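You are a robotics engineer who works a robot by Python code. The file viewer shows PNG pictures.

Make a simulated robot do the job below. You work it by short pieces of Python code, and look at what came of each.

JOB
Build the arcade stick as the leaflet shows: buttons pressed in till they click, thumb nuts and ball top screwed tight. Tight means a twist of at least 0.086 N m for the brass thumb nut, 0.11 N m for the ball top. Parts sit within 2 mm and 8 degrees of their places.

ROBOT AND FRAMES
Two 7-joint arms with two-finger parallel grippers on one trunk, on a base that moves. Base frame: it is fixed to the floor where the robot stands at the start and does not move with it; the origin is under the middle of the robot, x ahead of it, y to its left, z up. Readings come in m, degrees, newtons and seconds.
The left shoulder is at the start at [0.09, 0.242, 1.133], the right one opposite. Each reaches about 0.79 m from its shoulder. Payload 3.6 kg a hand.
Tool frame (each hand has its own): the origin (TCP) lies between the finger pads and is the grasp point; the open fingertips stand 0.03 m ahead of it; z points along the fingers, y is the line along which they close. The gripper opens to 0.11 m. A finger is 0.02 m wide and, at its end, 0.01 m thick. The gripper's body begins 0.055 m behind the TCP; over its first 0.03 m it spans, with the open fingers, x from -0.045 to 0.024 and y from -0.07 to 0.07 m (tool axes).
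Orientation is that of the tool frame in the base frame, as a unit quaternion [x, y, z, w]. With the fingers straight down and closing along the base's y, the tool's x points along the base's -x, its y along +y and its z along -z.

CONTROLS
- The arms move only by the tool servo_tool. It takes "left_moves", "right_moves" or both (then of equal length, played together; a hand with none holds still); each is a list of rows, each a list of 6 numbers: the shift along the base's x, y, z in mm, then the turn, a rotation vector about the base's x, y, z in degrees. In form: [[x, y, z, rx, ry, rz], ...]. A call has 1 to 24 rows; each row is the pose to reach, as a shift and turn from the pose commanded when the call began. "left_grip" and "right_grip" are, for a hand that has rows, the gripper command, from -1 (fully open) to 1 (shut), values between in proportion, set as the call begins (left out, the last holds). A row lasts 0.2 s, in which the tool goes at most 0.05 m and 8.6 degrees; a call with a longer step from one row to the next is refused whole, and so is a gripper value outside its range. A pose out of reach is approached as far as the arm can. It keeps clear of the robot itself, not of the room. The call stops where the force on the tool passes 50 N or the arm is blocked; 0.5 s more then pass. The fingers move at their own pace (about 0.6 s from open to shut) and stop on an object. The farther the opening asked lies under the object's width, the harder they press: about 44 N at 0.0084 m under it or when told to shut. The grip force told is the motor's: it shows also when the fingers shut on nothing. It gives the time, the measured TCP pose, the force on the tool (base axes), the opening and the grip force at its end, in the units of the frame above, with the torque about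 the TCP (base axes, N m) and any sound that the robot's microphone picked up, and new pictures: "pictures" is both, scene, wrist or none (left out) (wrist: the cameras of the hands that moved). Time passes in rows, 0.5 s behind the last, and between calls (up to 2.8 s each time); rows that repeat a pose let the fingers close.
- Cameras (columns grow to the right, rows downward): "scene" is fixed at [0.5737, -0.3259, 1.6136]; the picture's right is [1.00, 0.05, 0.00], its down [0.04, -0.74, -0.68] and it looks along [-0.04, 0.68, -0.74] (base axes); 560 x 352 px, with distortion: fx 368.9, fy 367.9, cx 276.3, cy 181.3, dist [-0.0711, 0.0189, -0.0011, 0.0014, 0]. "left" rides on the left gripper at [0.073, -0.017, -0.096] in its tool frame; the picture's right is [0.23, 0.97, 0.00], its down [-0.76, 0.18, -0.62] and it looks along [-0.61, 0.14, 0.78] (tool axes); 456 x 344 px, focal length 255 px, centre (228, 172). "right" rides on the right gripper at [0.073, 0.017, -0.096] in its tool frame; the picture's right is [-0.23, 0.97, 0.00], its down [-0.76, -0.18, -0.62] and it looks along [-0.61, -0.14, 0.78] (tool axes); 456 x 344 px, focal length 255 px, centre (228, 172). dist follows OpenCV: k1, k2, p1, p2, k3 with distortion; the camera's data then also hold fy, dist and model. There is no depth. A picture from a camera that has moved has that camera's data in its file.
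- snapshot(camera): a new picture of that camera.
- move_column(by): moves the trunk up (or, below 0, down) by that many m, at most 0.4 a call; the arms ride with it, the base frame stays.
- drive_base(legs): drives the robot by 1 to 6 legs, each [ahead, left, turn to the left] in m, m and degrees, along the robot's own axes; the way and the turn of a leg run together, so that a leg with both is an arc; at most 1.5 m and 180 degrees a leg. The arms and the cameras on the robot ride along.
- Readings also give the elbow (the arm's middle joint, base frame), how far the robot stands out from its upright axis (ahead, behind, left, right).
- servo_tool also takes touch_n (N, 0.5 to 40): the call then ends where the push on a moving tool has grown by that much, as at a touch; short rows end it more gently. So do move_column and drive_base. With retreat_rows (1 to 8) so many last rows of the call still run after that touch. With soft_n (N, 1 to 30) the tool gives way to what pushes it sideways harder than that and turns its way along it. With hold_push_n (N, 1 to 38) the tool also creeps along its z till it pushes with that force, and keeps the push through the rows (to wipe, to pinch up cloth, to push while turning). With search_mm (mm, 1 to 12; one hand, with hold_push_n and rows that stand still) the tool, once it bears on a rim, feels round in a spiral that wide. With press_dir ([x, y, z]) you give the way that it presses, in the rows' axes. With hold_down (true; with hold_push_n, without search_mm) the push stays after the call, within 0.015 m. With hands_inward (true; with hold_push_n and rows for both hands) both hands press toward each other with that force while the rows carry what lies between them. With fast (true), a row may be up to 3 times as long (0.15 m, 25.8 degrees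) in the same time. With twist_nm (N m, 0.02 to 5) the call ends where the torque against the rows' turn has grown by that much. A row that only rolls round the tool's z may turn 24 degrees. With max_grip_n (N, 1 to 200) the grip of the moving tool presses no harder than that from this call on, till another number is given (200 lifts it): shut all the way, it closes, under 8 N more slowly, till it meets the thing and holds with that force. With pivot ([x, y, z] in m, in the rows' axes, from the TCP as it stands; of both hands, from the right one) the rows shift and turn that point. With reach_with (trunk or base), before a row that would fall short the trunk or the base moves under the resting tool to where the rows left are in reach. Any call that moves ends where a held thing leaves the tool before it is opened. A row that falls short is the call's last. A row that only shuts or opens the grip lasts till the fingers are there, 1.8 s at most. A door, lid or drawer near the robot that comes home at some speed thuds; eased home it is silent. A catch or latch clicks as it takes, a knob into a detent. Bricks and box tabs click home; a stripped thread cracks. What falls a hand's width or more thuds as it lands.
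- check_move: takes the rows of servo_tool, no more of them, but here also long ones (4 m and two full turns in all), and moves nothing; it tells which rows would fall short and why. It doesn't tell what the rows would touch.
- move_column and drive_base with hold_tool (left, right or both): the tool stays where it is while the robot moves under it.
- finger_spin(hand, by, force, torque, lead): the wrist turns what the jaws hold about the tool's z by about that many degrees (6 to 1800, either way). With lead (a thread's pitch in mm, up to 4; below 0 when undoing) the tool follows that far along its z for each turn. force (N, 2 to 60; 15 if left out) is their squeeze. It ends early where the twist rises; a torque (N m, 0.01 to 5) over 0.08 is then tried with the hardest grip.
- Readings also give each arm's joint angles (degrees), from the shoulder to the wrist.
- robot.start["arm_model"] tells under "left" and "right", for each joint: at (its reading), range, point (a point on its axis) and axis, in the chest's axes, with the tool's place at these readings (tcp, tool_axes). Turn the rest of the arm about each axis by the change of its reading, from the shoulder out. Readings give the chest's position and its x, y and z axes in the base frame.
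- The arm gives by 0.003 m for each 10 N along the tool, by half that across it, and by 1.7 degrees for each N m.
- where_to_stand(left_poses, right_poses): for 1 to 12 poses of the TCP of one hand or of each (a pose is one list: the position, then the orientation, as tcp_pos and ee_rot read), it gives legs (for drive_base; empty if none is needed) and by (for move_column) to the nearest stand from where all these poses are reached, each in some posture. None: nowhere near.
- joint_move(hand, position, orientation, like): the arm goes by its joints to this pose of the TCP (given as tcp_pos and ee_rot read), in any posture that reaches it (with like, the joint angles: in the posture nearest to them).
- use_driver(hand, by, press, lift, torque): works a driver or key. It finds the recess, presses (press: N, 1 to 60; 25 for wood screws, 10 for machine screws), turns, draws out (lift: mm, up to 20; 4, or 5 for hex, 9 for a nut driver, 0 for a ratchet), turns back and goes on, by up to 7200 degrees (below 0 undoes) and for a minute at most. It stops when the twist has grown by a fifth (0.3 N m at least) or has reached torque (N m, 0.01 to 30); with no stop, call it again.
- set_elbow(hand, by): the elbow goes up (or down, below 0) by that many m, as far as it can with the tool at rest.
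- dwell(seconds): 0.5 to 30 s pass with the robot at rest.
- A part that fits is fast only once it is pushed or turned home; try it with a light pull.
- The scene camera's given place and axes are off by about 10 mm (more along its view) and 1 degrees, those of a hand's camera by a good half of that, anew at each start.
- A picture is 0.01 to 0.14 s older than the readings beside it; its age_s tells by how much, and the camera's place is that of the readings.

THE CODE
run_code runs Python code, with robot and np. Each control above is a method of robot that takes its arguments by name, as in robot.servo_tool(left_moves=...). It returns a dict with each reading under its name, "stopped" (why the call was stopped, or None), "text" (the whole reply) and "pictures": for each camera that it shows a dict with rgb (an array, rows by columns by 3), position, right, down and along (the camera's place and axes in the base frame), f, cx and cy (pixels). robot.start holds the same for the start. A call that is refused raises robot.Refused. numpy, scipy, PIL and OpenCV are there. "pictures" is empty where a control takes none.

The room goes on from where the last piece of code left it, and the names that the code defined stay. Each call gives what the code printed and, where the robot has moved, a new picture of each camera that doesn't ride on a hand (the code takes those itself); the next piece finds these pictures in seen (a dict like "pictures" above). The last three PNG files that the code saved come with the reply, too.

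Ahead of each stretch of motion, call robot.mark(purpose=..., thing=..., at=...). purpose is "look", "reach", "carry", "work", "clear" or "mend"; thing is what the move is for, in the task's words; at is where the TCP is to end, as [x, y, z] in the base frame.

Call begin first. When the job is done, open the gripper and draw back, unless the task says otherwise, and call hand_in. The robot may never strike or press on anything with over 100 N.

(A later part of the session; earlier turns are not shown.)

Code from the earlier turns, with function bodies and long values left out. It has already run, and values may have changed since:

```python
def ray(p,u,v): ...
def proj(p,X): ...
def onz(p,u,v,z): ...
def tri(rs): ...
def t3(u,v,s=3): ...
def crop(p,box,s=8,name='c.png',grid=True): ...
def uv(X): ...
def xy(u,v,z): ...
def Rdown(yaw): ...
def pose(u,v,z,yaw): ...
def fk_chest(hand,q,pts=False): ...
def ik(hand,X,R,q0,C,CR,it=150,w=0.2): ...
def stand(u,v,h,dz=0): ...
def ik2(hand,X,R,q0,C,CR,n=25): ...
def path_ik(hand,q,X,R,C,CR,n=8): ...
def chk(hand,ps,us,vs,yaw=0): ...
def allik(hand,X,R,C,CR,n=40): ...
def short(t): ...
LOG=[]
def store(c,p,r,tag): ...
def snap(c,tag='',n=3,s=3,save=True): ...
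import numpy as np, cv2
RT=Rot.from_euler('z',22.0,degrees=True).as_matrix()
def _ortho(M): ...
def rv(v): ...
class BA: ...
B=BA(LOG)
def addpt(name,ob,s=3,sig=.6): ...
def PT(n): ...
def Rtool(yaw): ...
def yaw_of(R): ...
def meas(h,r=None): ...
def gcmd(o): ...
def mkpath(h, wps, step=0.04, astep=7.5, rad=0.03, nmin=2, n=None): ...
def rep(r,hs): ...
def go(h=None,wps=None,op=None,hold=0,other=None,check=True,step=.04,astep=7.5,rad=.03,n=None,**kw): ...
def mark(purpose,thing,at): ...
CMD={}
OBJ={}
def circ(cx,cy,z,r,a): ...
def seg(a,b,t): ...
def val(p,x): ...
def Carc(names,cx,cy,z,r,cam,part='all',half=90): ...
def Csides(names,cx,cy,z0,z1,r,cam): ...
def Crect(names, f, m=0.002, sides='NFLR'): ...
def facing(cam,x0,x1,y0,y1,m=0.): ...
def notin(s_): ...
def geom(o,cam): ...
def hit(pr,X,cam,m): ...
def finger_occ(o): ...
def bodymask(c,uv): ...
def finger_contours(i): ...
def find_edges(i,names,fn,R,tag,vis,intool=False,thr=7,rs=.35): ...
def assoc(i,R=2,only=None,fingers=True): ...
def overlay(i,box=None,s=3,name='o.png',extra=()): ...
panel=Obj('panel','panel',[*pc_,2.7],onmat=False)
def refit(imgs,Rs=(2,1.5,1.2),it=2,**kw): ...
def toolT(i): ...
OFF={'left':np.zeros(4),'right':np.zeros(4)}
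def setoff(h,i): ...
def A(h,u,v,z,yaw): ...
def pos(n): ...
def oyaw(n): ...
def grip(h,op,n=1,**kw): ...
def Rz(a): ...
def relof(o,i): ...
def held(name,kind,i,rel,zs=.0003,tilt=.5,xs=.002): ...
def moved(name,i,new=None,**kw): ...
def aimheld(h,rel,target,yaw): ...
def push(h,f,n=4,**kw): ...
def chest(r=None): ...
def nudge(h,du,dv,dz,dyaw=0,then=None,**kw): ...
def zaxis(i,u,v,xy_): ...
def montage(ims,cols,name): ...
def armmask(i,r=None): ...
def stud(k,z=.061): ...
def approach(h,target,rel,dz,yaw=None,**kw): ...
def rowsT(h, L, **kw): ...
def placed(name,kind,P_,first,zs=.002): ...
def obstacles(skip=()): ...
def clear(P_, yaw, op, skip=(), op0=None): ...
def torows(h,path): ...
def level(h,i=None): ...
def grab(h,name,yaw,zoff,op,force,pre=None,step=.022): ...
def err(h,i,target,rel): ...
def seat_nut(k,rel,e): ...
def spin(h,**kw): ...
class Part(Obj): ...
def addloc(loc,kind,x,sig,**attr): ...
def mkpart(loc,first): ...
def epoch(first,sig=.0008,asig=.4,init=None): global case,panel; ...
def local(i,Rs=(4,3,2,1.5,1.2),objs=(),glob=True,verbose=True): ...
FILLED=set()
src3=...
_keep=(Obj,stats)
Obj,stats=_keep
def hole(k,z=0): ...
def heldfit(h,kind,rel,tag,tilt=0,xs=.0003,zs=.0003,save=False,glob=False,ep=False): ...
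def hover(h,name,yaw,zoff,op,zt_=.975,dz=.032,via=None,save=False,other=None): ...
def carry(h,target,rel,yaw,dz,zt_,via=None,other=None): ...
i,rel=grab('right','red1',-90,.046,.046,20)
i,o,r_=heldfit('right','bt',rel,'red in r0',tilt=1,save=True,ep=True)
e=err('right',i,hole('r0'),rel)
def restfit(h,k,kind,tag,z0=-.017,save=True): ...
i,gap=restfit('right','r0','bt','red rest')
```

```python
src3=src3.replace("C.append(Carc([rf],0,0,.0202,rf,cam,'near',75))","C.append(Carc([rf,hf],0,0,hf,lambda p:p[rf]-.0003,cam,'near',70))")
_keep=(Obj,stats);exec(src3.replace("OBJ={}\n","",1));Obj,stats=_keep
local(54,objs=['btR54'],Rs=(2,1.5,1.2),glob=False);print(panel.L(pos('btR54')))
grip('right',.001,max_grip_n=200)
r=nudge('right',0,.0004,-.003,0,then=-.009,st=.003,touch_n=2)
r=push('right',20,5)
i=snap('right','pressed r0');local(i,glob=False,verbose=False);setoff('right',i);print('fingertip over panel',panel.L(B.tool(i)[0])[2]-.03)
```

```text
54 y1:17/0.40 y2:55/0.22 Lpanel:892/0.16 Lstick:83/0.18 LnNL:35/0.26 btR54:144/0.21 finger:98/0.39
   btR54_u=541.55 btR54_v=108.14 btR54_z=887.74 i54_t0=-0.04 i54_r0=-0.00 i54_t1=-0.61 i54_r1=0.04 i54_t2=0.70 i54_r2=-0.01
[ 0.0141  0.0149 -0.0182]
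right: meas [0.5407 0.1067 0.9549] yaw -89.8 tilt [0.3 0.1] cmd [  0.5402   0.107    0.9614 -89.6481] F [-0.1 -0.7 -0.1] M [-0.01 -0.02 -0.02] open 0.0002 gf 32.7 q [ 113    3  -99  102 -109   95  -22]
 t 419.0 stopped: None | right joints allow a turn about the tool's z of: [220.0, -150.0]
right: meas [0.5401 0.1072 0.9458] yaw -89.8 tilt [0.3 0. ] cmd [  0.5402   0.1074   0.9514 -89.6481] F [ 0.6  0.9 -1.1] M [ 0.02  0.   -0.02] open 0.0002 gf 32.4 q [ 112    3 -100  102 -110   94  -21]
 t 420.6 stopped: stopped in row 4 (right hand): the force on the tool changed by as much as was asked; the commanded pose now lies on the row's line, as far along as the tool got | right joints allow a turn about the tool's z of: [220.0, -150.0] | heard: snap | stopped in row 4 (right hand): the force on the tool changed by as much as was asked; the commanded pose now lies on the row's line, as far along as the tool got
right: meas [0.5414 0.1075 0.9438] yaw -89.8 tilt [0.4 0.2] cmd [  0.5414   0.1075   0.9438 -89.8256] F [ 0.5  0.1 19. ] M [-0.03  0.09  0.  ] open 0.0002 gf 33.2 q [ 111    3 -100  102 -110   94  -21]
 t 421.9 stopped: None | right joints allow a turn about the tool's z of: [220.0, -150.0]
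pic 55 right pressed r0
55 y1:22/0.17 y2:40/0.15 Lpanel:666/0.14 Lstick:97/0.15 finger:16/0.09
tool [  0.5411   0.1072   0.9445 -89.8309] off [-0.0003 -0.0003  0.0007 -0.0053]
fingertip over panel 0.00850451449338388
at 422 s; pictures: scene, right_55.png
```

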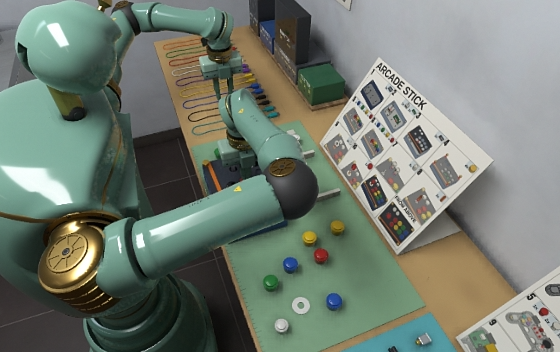

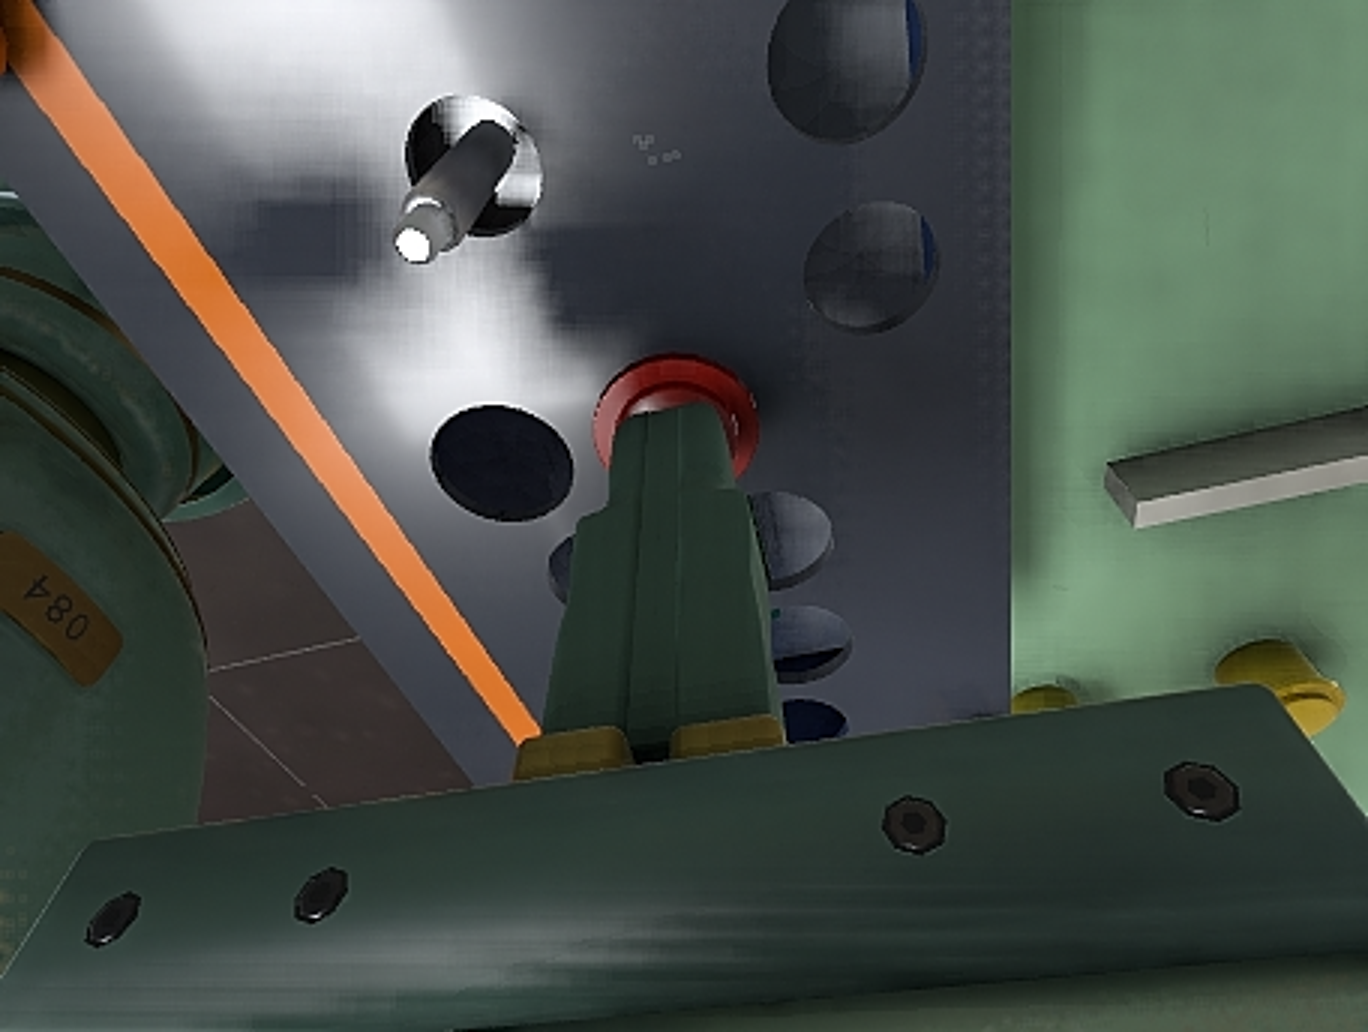

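```python
OFF['right'][2]-=19*.0003
def filled(k,kind):
    FILLED.add(k);pz=B.p['Lpanel_z']
    addloc('Lb'+k,kind,[B.p[f'h{k}_x']+B.p['Lpanel_u'],B.p[f'h{k}_y']+B.p['Lpanel_v'],pz-.020,0],[.0004,.0004,.001,0],inserted=True);mkpart('Lb'+k,len(LOG))
filled('r0','bt')
def bt_fetch(h,name,k,thing,yaw=-90,tip=.016,other=None,yawp=None,zt_=.972,via=None,hovered=None):
    kind=OBJ[name].kind;op=.046 if kind=='bt' else .040;yawp=yaw if yawp is None else yawp
    mark('reach',thing,pos(name)+[0,0,tip+.03])
    i=hovered if hovered is not None else hover(h,name,yawp,tip+.03,op,zt_=zt_,dz=.025,other=other)
    level(h,i)
    i,rel=grab(h,name,yawp,tip+.03,op,20)
    mark('carry',thing,hole(k,.032))
    carry(h,hole(k),rel,yaw,.005,.982,via=via)
    i,o,r_=heldfit(h,kind,rel,f'{name} over {k}',tilt=1,ep=True)
    rel[0]=(rel[0]+r_[0])/2;e=err(h,i,hole(k),rel)
    return i,kind,rel,e
def bt_put(h,k,thing,i,kind,rel,e,tipz=.002):
    depth=-rel[2]-.03-tipz;w=.033 if kind=='bt' else .027
    r=nudge(h,e[0],e[1],e[2]+.003,0,then=-.003-depth,st=.003,touch_n=3)
    for n in range(3):
        if not r['stopped']:break
        i,o,r_=heldfit(h,kind,rel,'touch',tilt=1.5,ep=True,xs=.0006);L=panel.L(o.T()[0]);print('touched at',L)
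        if L[2]<-.005:break
        e=hole(k)-o.T()[0];r=nudge(h,e[0],e[1],.0003,0,then=e[2]-depth,st=.003,touch_n=3)
    else: raise RuntimeError('not in')
    mark('work',thing,hole(k,.0385))
    grip(h,w+.006,max_grip_n=200)
    i=snap(h,'let go',save=False);LOG[i]['free']=False;local(i,glob=False,verbose=False,Rs=(3,2,1.2)) if False else None
    go(h,[CMD[h]+[0,0,.016-tipz,0]],step=.012)
    i,gap=restfit(h,k,kind,'rest',z0=-.0185,save=False)
    if gap>.004: raise RuntimeError('button stands high')
    grip(h,.002)
    d=hole(k,.0385)-B.tool(i)[0]
    r=nudge(h,d[0],d[1],d[2]+.004,0,then=-.012,st=.003,touch_n=12)
    i=snap(h,'pressed '+k,save=False);LOG[i]['free']=False;local(i,glob=False,verbose=False,Rs=(3,2,1.2));setoff(h,i)
    OFF[h][2]-=max(0,r[h+'_contact_force'][2])*.0003
    print('== fingertip over panel mm',round((panel.L(B.tool(i)[0])[2]-.03)*1000,1),'snap' if 'snap' in r['text'] else 'NO SNAP')
    filled(k,kind);return 'snap' in r['text']
s_=bt_fetch('right','y1','y0','yellow button')
ok=bt_put('right','y0','yellow button',*s_)
i=len(LOG)-1;overlay(i,name='a.png');overlay(i-1,name='b.png')
```

```text
right: meas [ 0.6404 -0.08    0.9203] yaw -89.8 tilt [0.3 0. ] cmd [  0.6418  -0.0812   0.928  -89.9947] F [-0.4 -0.8  0.7] M [-0.   -0.01  0.  ] open 0.0455 gf 0.1 q [ 112   32 -109  103 -110   90  -48]
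 t 424.1 stopped: None | right joints allow a turn about the tool's z of: [250.0, -120.0]
pic 56 right over y1
56 green2:39/0.06 red2:106/0.13 y1:146/0.13 y2:176/0.09 washer:42/0.07 Lpanel:15/0.18 LnFR:134/0.43 finger:122/0.10
tool [  0.6406  -0.0811   0.9199 -89.8255] off [-0.0012  0.0002 -0.0081  0.1692]
levelling by [-0.02  0.14  0.  ]
clearance (np.float64(25.7), 'y2')
right: meas [ 0.6433 -0.0834  0.8987] yaw -89.8 tilt [0.3 0. ] cmd [  0.6427  -0.0817   0.9061 -90.1692] F [ 0.8  0.6 -0.5] M [ 0.    0.   -0.01] open 0.0455 gf 0.0 q [ 110   32 -110  102 -112   87  -47]
 t 425.0 stopped: None | right joints allow a turn about the tool's z of: [250.0, -130.0]
right: meas [ 0.6408 -0.0818  0.8979] yaw -90.1 tilt [ 0.2 -0. ] cmd [  0.6427  -0.0817   0.9061 -90.1692] F [-0.2  0.2 -0.7] M [ 0.03  0.02 -0.02] open 0.0323 gf 12.6 q [ 110   31 -110  102 -112   88  -46]
 t 425.9 stopped: None | right joints allow a turn about the tool's z of: [250.0, -130.0]
pic 57 right y1 gripped
57 green2:56/0.36 red2:78/0.20 y2:200/0.17 Lpanel:22/0.58 LnFR:172/0.20 y1G:123/0.13
   y1G_u=641.85 y1G_v=-80.97 i57_t0=1.35 i57_r0=0.17 i57_t1=-0.03 i57_r1=0.24 i57_t2=0.61 i57_r2=-0.08
rel [-0.0007 -0.0001 -0.0465 90.1968]
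tool [  0.6421  -0.0818   0.8985 -90.1966] off [-0.0007 -0.0001 -0.0077 -0.0274]
right: meas [0.5554 0.0716 0.9583] yaw -90.1 tilt [ 0.1 -0.1] cmd [  0.5554   0.0711   0.9651 -89.9726] F [ 0.5 -0.   0.1] M [0.02 0.   0.03] open 0.0322 gf 17.0 q [ 114    9 -101  105 -109   94  -24]
 t 428.2 stopped: None | right joints allow a turn about the tool's z of: [230.0, -150.0]
pic 58 right y1 over y0
58 red2:13/0.34 y2:94/0.21 Lpanel:679/0.10 Lbr0:172/0.33 btH58:123/0.08
   asm58_u=527.15 asm58_v=93.35 asm58_yaw=1.89 i58_t0=-0.60 i58_r0=-0.01 i58_t1=-1.15 i58_r1=0.08 i58_t2=0.01 i58_r2=-0.03 btH58_u=554.46 btH58_v=71.63 btH58_z=911.30 btH58_r0=0.11 btH58_r1=0.30
rel [-0.0008 -0.0001 -0.0465] [0.1769 0.3827]
tool [  0.5545   0.0709   0.9578 -90.2284] off [-0.001  -0.0002 -0.0073 -0.2558]
err [-0.0001  0.0005 -0.0053]
right: meas [0.554  0.0712 0.9387] yaw -90.1 tilt [ 0.1 -0.1] cmd [  0.5554   0.0716   0.9453 -89.9726] F [-1.8  0.8 -0.4] M [-0.01  0.04  0.  ] open 0.0322 gf 16.9 q [ 112    9 -102  105 -110   92  -23]
 t 430.0 stopped: None | right joints allow a turn about the tool's z of: [220.0, -150.0]
right: meas [0.5539 0.0707 0.9388] yaw -90.0 tilt [-0.1  0.1] cmd [  0.5554   0.0716   0.9453 -89.9726] F [-0.6 -0.1 -0.7] M [ 0.01 -0.    0.02] open 0.0393 gf 0.1 q [ 112    9 -102  105 -110   92  -24]
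 t 430.9 stopped: None | right joints allow a turn about the tool's z of: [220.0, -150.0]
pic 59 right let go
right: meas [0.5548 0.0715 0.9516] yaw -90.0 tilt [-0.1  0.1] cmd [  0.5554   0.0716   0.9593 -89.9726] F [0.2 0.1 0.3] M [0.03 0.03 0.05] open 0.0393 gf 0.0 q [ 113    9 -101  105 -109   94  -25]
 t 432.2 stopped: None | right joints allow a turn about the tool's z of: [230.0, -150.0]
pic 60 right rest
60 y2:95/0.22 Lpanel:730/0.10 Lbr0:176/0.35 btR60:147/0.19 finger:98/0.27
tool [  0.5554   0.0711   0.9519 -89.9563] off [ 0.     -0.0005 -0.0074  0.0164]
button [ 0.0263 -0.0212 -0.0178] rim gap mm 2.16
right: meas [0.5556 0.0716 0.9515] yaw -90.0 tilt [-0.1  0.1] cmd [  0.5554   0.0716   0.9593 -89.9726] F [-0.5 -0.5 -0.9] M [-0.01  0.01  0.01] open 0.0 gf 32.4 q [ 113    9 -101  105 -109   94  -25]
 t 432.7 stopped: None | right joints allow a turn about the tool's z of: [230.0, -150.0]
right: meas [0.5543 0.0727 0.9459] yaw -90.0 tilt [0.1 0.1] cmd [  0.5545   0.0726   0.9533 -89.9726] F [ 0.6 -0.9  2.1] M [-0.04 -0.02 -0.02] open 0.0 gf 32.5 q [ 112    9 -102  105 -110   93  -24]
 t 434.4 stopped: stopped in row 5 (right hand): the force on the tool changed by as much as was asked; the commanded pose now lies on the row's line, as far along as the tool got | right joints allow a turn about the tool's z of: [220.0, -150.0] | heard: snap | stopped in row 5 (right hand): the force on the tool changed by as much as was asked; the commanded pose now lies on the row's line, as far along as the tool got
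pic 61 right pressed y0
61 y2:80/0.16 Lpanel:563/0.14 LnFR:53/0.20 LnNR:26/0.12 Lbr0:180/0.35
tool [  0.5549   0.0726   0.9445 -90.0232] off [ 0.0004  0.     -0.0088 -0.0506]
== fingertip over panel mm 8.5 snap
at 434 s; pictures: scene, a.png, b.png
```

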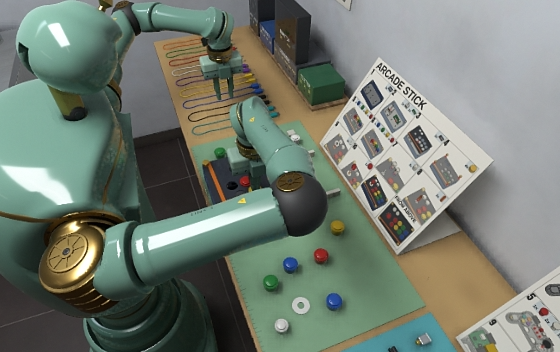

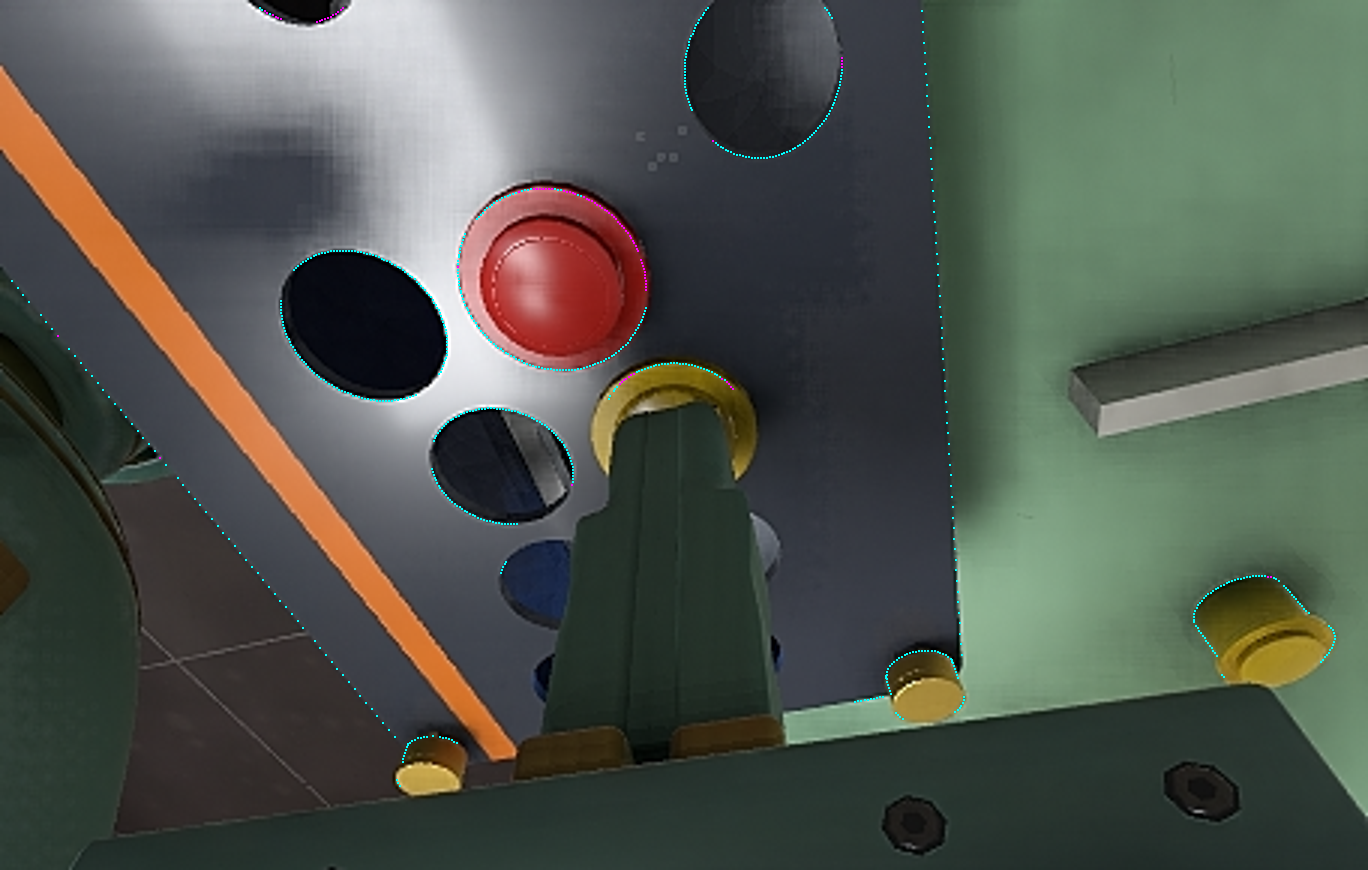

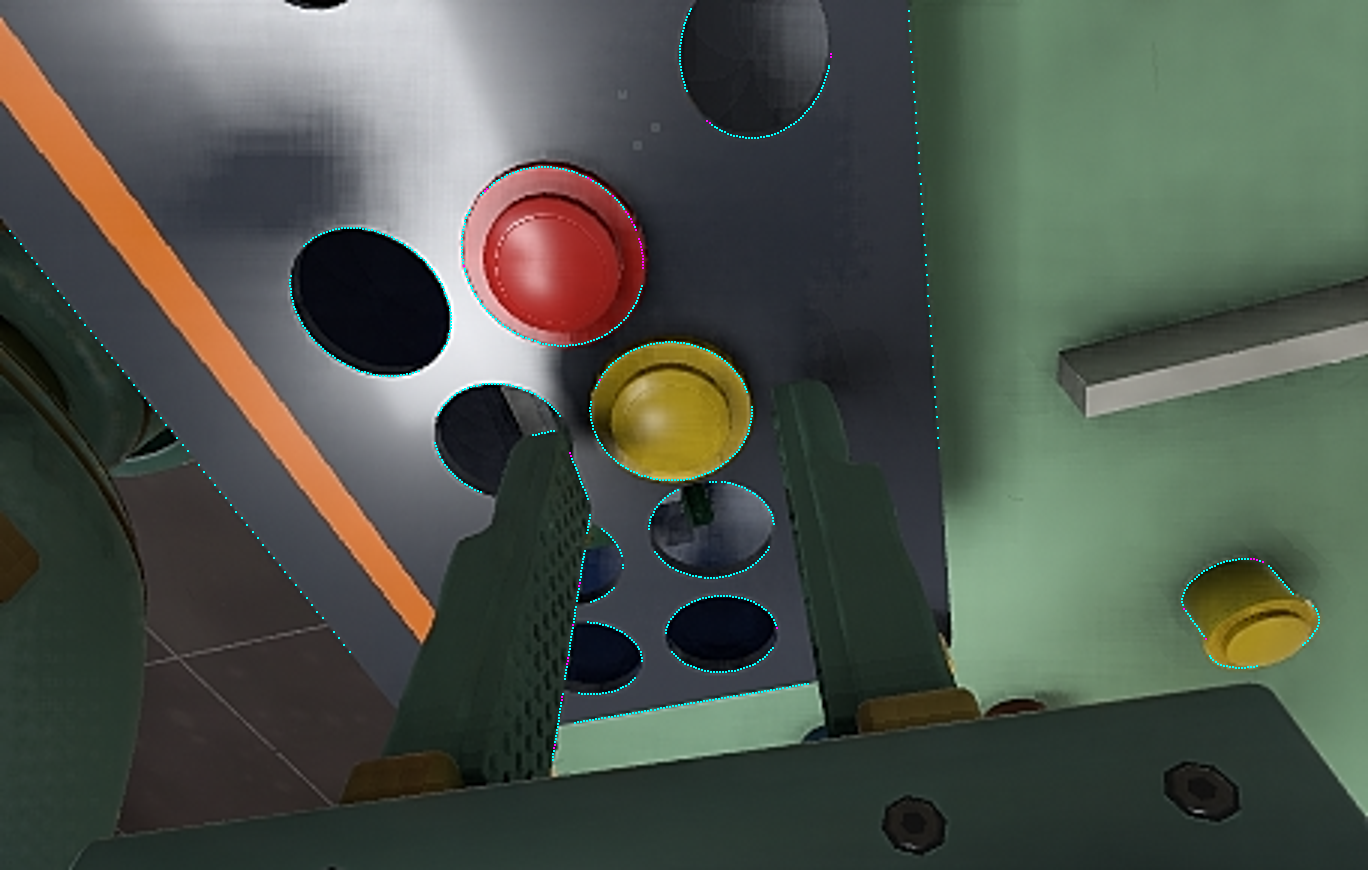

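```python
LOG[59]['skipme']=True
B.solve(1)
def rep(r,hs):
    for h in hs:
        p,y,R=meas(h,r)
        ex=[l[:60] for l in r['text'].split('\n') if l.startswith(('heard','fingers rolled','strokes','stopped'))]
        print(f" {h[0]} t={r['time_s']} {np.round(p,4)} yaw {y:.1f} tilt {np.round(np.degrees(R[:2,2]),1)} F {np.round(RT.T@r[h+'_contact_force'],1)} open {r[h+'_opening']} gf {r[h+'_gripper_force']} q {np.round(r[h+'_joint angles']).astype(int)}",' | '.join(ex))
s_=bt_fetch('right','green2','g0','green button')
ok=bt_put('right','g0','green button',*s_)
if ok:
    s_=bt_fetch('right','blue1','b0','blue button')
    ok=bt_put('right','b0','blue button',*s_)
i=len(LOG)-1;overlay(i,name='a.png')
```

```text
r t=436.7 [ 0.5168 -0.1629  0.9227] yaw -90.0 tilt [-0.2  0. ] F [0.4 0.1 0.2] open 0.0457 gf 0.1 q [ 116   55 -113  135 -118   92  -39] 
pic 62 right over green2
62 green2:142/0.10 blue1:171/0.10 blue2:130/0.13 red2:80/0.13 white2:94/0.21 finger:97/0.16
tool [  0.5174  -0.1627   0.9232 -89.8785] off [-0.0011 -0.0004 -0.0091  0.0709]
levelling by [-0.02 -0.14 -0.  ]
clearance (np.float64(11.3), 'blue1')
 r t=437.8 [ 0.52   -0.1628  0.8985] yaw -90.1 tilt [-0.2 -0.1] F [-0.5 -0.1  0. ] open 0.0457 gf 0.0 q [ 113   54 -114  134 -121   89  -38] 
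 r t=439.0 [ 0.5196 -0.1629  0.8988] yaw -89.8 tilt [0.1 0.2] F [-1.3  0.7  1.1] open 0.0321 gf 17.2 q [ 113   55 -114  134 -122   89  -37] 
pic 63 right green2 gripped
63 blue1:201/0.11 blue2:96/0.21 red2:62/0.11 white2:52/0.26 washer:36/0.07 green2G:111/0.15
   green2G_u=519.27 green2G_v=-162.36 i63_t0=0.17 i63_r0=-0.03 i63_t1=0.15 i63_r1=-0.04 i63_t2=-0.08 i63_r2=-0.05
rel [ 0.     -0.0003 -0.0463 89.9607]
tool [  0.5194  -0.1625   0.8982 -89.9611] off [-0.0005 -0.0005 -0.0087  0.1098]
 r t=441.4 [0.556  0.0364 0.9569] yaw -89.8 tilt [0.3 0.2] F [ 0.1  0.4 -0.2] open 0.0321 gf 16.5 q [ 113   16 -102  110 -110   94  -26] 
pic 64 right green2 over g0
64 red2:35/0.15 y2:119/0.21 Lpanel:576/0.09 LnNR:31/0.10 Lbr0:129/0.34 Lby0:176/0.35 btH64:121/0.13
   asm64_u=526.86 asm64_v=93.15 asm64_yaw=2.02 i64_t0=-0.12 i64_r0=0.03 i64_t1=-0.76 i64_r1=0.05 i64_t2=-0.22 i64_r2=0.03 btH64_u=555.28 btH64_v=36.48 btH64_z=910.06 btH64_r0=0.31 btH64_r1=0.05
rel [-0.0001 -0.0003 -0.0461] [0.0866 0.3059]
tool [  0.5553   0.0362   0.9562 -89.8455] off [-0.0007 -0.0001 -0.0096  0.2643]
err [-0.0001 -0.0005 -0.0041]
 r t=443.3 [0.556  0.0366 0.9387] yaw -89.8 tilt [0.1 0.2] F [-1.   1.2 -0.5] open 0.0321 gf 16.4 q [ 112   16 -103  110 -111   92  -25] 
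 r t=444.0 [0.5558 0.0362 0.9386] yaw -89.8 tilt [0.1 0.2] F [ 0.1 -0.2 -0.6] open 0.039 gf 0.2 q [ 112   16 -103  110 -111   92  -25] 
pic 65 right let go
 r t=445.2 [0.5567 0.0353 0.9526] yaw -89.8 tilt [0.1 0.2] F [-0.8 -0.2  0.3] open 0.039 gf 0.1 q [ 113   16 -102  110 -110   93  -26] 
pic 66 right rest
66 blue1:20/0.20 red2:21/0.26 y2:115/0.22 Lpanel:607/0.09 LnNR:20/0.15 Lbr0:129/0.35 Lby0:180/0.36 btR66:145/0.13 finger:110/0.15
tool [  0.5555   0.0352   0.9525 -89.8523] off [-0.0004 -0.0006 -0.0088  0.2575]
button [ 0.026  -0.0575 -0.0181] rim gap mm 1.95
 r t=445.8 [0.5558 0.035  0.9531] yaw -89.8 tilt [0.1 0.2] F [-0.2 -0.2  0.6] open 0.0001 gf 31.8 q [ 113   16 -102  110 -110   93  -26] 
 r t=447.4 [0.5564 0.0365 0.9453] yaw -89.8 tilt [0.1 0.2] F [1.9 1.4 2.3] open 0.0001 gf 31.9 q [ 112   16 -102  110 -111   92  -25] heard: snap | stopped in row 5 (right hand): the force on the tool changed
pic 67 right pressed g0
67 blue1:11/0.39 red2:45/0.16 y2:105/0.29 Lpanel:609/0.09 LnFR:80/0.14 LnNR:70/0.10 Lbr0:147/0.37 Lby0:185/0.38
tool [  0.5562   0.0366   0.9443 -89.874 ] off [ 0.0004 -0.     -0.0098  0.2357]
== fingertip over panel mm 8.5 snap
 r t=449.5 [ 0.5726 -0.1357  0.9217] yaw -90.4 tilt [ 0.3 -0.1] F [-0.7 -0.4  0.1] open 0.046 gf 0.0 q [ 114   46 -111  122 -115   90  -42] 
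pic 68 right over blue1
68 blue1:138/0.11 red2:162/0.10 white2:36/0.25 washer:153/0.10 finger:122/0.13
tool [  0.5728  -0.1354   0.9224 -90.2186] off [-0.0013 -0.0013 -0.0109  0.0171]
levelling by [-0.02  0.21  0.  ]
clearance (np.float64(23.3), 'red2')
 r t=450.7 [ 0.5748 -0.1333  0.8984] yaw -90.1 tilt [-0.1  0.1] F [-0.7  0.4  0.5] open 0.046 gf 0.1 q [ 111   45 -112  121 -117   88  -41] 
 r t=451.8 [ 0.5758 -0.1335  0.8985] yaw -90.1 tilt [-0.1 -0.1] F [ 1.1 -0.1  1.5] open 0.032 gf 16.7 q [ 111   45 -112  121 -117   88  -41] 
pic 69 right blue1 gripped
69 red2:175/0.16 washer:143/0.07 blue1G:110/0.12
   blue1G_u=575.02 blue1G_v=-134.36 i69_t0=0.47 i69_r0=-0.01 i69_t1=0.74 i69_r1=0.00 i69_t2=0.20 i69_r2=0.07
rel [ 0.001  -0.0001 -0.0467 89.9312]
tool [  0.5752  -0.1333   0.8986 -89.9313] off [-0.0007 -0.0005 -0.0102  0.0858]
 r t=453.8 [0.5504 0.001  0.9563] yaw -90.1 tilt [-0.2 -0.1] F [-0.1 -0.2  0.2] open 0.032 gf 17.0 q [ 114   22 -102  116 -110   94  -27] 
pic 70 right blue1 over b0
70 red2:100/0.15 y2:101/0.17 Lpanel:450/0.11 LnFR:75/0.09 LnNR:76/0.09 Lby0:108/0.37 Lbg0:175/0.25 btH70:117/0.11
   asm70_u=527.27 asm70_v=93.68 asm70_yaw=1.92 i70_t0=-0.11 i70_r0=-0.04 i70_t1=-0.27 i70_r1=-0.08 i70_t2=0.62 i70_r2=0.01 btH70_u=550.46 btH70_v=-0.25 btH70_z=910.20 btH70_r0=0.03 btH70_r1=-0.01
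rel [ 0.001  -0.0001 -0.0467] [ 0.1669 -0.0855]
tool [  0.5506   0.0009   0.9569 -89.9518] off [-0.0007 -0.0004 -0.0108  0.134 ]
err [ 0.0003  0.0005 -0.0045]
 r t=455.6 [0.5509 0.0008 0.938 ] yaw -89.8 tilt [-0.1 -0.1] F [ 0.1 -0.9  0.9] open 0.032 gf 16.8 q [ 112   22 -103  116 -112   93  -26] 
 r t=456.2 [0.5521 0.0022 0.9386] yaw -89.8 tilt [-0.1 -0.1] F [-0.7 -0.2  0.2] open 0.0394 gf 0.0 q [ 112   22 -103  115 -112   93  -26] 
pic 71 right let go
 r t=457.3 [0.5518 0.0009 0.9536] yaw -89.8 tilt [-0.1 -0.1] F [-0.3  0.4 -0.2] open 0.0394 gf 0.0 q [ 113   22 -102  116 -111   94  -27] 
pic 72 right rest
72 red2:67/0.17 y2:98/0.20 Lpanel:430/0.10 LnFR:64/0.15 LnNR:79/0.08 Lby0:115/0.37 Lbg0:180/0.31 btR72:145/0.15 finger:112/0.44
tool [  0.5511   0.0011   0.9526 -89.9404] off [-0.0005 -0.0006 -0.0099  0.1454]
button [ 0.0198 -0.0934 -0.0182] rim gap mm 1.85
 r t=457.9 [0.5514 0.0005 0.9518] yaw -89.8 tilt [-0.1 -0.2] F [ 1.1 -1.1 -0.3] open 0.0003 gf 34.2 q [ 113   22 -102  116 -111   94  -27] 
 r t=459.5 [0.5516 0.0007 0.9447] yaw -89.8 tilt [ 0.1 -0.1] F [ 2.1 -1.3  1.9] open 0.0003 gf 34.2 q [ 112   22 -103  116 -112   93  -26] heard: snap | stopped in row 5 (right hand): the force on the tool changed
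pic 73 right pressed b0
73 red2:96/0.15 y2:87/0.25 Lpanel:514/0.11 LnFR:90/0.14 LnNR:81/0.09 Lby0:127/0.40 Lbg0:186/0.34
tool [  0.5516   0.0014   0.9442 -89.9165] off [ 0.0003  0.0006 -0.0104  0.1693]
== fingertip over panel mm 8.4 snap
at 460 s; pictures: scene, a.png
```

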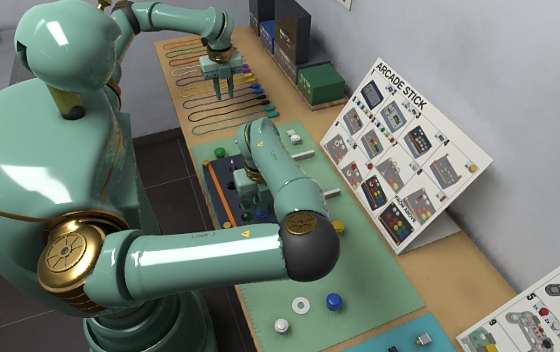

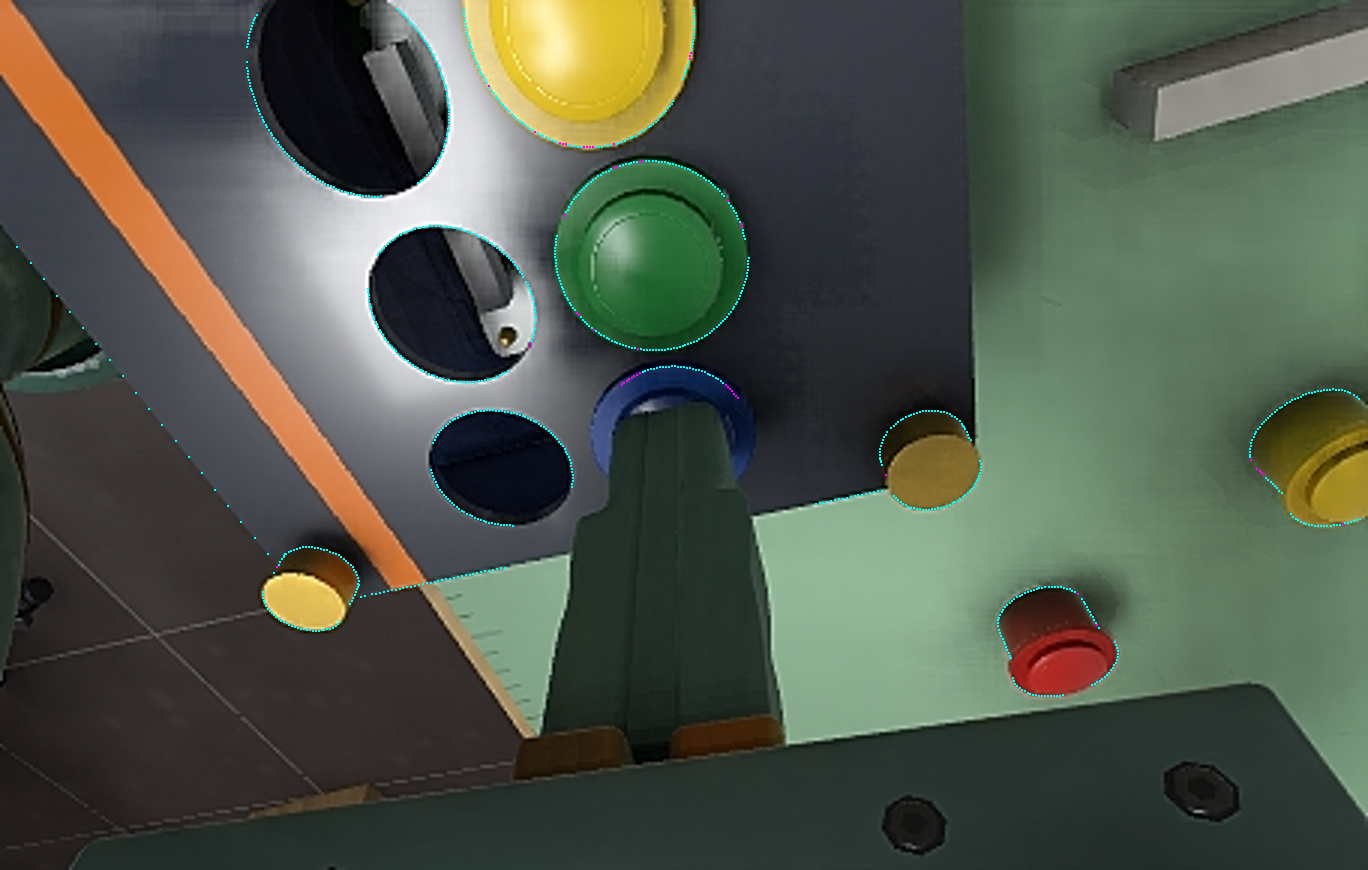

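```python
s_=bt_fetch('right','red2','r1','red button',tip=.0175)
ok=bt_put('right','r1','red button',*s_,tipz=.0095)
i=len(LOG)-1;overlay(i,name='a.png');overlay(i-1,name='b.png');crop(LOG[i-2],(120,40,340,220),5,'c.png')
```

```text
r t=461.5 [ 0.6476 -0.1362  0.9238] yaw -89.8 tilt [-0.2  0.3] F [-0.2 -1.  -0.3] open 0.0455 gf 0.0 q [ 112   40 -110  104 -111   90  -55] 
pic 74 right over red2
74 blue2:83/0.14 red2:139/0.13 y2:69/0.08 finger:122/0.11
tool [  0.648   -0.1355   0.9239 -89.9241] off [-0.0007 -0.0004 -0.0114  0.2452]
levelling by [-0.31 -0.21 -0.  ]
clearance (np.float64(45.2), 'y2')
 r t=462.9 [ 0.6493 -0.1337  0.8993] yaw -90.4 tilt [ 0.3 -0.4] F [-1.1 -0.4  0.5] open 0.0455 gf 0.0 q [ 110   39 -111  103 -113   88  -53] 
 r t=464.2 [ 0.65   -0.1337  0.8999] yaw -90.4 tilt [ 0.2 -0.4] F [ 0.7 -0.3 -0.3] open 0.0321 gf 16.5 q [ 110   39 -111  103 -113   88  -53] 
pic 75 right red2 gripped
75 blue2:52/0.20 y2:95/0.08 red2G:119/0.15
   red2G_u=649.26 red2G_v=-134.58 i75_t0=-0.52 i75_r0=-0.10 i75_t1=-0.08 i75_r1=0.01 i75_t2=0.62 i75_r2=-0.11
rel [ 0.0002 -0.0003 -0.0482 90.4564]
tool [  0.6494  -0.1339   0.9001 -90.4555] off [-0.0001  0.0002 -0.0106 -0.2103]
 r t=467.0 [0.502  0.1064 0.9595] yaw -89.8 tilt [ 0.2 -0.3] F [ 0.2 -0.3 -0.2] open 0.0321 gf 16.2 q [ 112    2  -98  108 -111   96  -15] 
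pic 76 right red2 over r1
76 y2:40/0.14 Lpanel:543/0.12 Lstick:62/0.33 LnFR:37/0.22 LnNR:24/0.10 LnNL:7/0.11 Lbr0:104/0.58 Lby0:73/0.27 Lbg0:33/0.14 btH76:116/0.16
   asm76_u=527.01 asm76_v=92.71 asm76_yaw=1.97 i76_t0=0.70 i76_r0=0.05 i76_t1=-0.59 i76_r1=-0.07 i76_t2=0.47 i76_r2=-0.07 btH76_u=502.68 btH76_v=106.17 btH76_z=911.02 btH76_r0=0.58 btH76_r1=0.05
rel [ 0.0001 -0.0003 -0.0479] [0.7335 0.3971]
tool [  0.5027   0.1064   0.959  -89.9234] off [-0.0008 -0.0004 -0.0107 -0.1337]
err [ 0.0002 -0.0003 -0.005 ]
 r t=468.3 [0.5039 0.1064 0.9457] yaw -89.8 tilt [ 0.2 -0.3] F [-0.5  0.3  0.2] open 0.0321 gf 17.1 q [ 111    2  -99  108 -112   95  -14] 
 r t=469.0 [0.5036 0.1062 0.9457] yaw -89.8 tilt [ 0.2 -0.3] F [ 0.6 -0.2  0. ] open 0.0391 gf 0.1 q [ 111    2  -99  108 -112   95  -14] 
pic 77 right let go
 r t=469.8 [0.5022 0.1062 0.9521] yaw -89.8 tilt [ 0.2 -0.3] F [-0.7  0.4  0.3] open 0.0391 gf 0.1 q [ 112    2  -98  108 -111   95  -14] 
pic 78 right rest
78 y2:31/0.17 Lpanel:595/0.11 Lstick:64/0.20 LnFR:26/0.12 LnNL:4/0.16 Lbr0:98/0.68 Lby0:51/0.17 Lbg0:8/0.07 btR78:147/0.17 finger:103/0.11
tool [  0.5027   0.1054   0.9518 -89.9204] off [-0.001  -0.0011 -0.0106 -0.1307]
button [-0.024   0.0144 -0.0182] rim gap mm 1.8
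 r t=470.4 [0.5028 0.1064 0.9517] yaw -89.8 tilt [ 0.2 -0.3] F [-0.  -0.1  0.4] open 0.0001 gf 33.0 q [ 111    2  -98  108 -111   95  -14] 
 r t=472.0 [0.5051 0.1073 0.9447] yaw -89.8 tilt [ 0.2 -0.3] F [ 0.2 -0.5  2.8] open 0.0001 gf 32.4 q [ 111    2  -99  108 -112   94  -14] heard: snap | stopped in row 5 (right hand): the force on the tool changed
pic 79 right pressed r1
79 y2:20/0.19 Lpanel:524/0.15 Lstick:75/0.10 LnNL:30/0.15 Lbr0:139/0.54 Lby0:133/0.38 Lbg0:113/0.33 Lbb0:46/0.13
tool [  0.5045   0.1061   0.9445 -89.9048] off [ 0.0003 -0.0007 -0.0108 -0.1151]
== fingertip over panel mm 8.7 snap
at 472 s; pictures: scene, a.png, b.png, c.png
```

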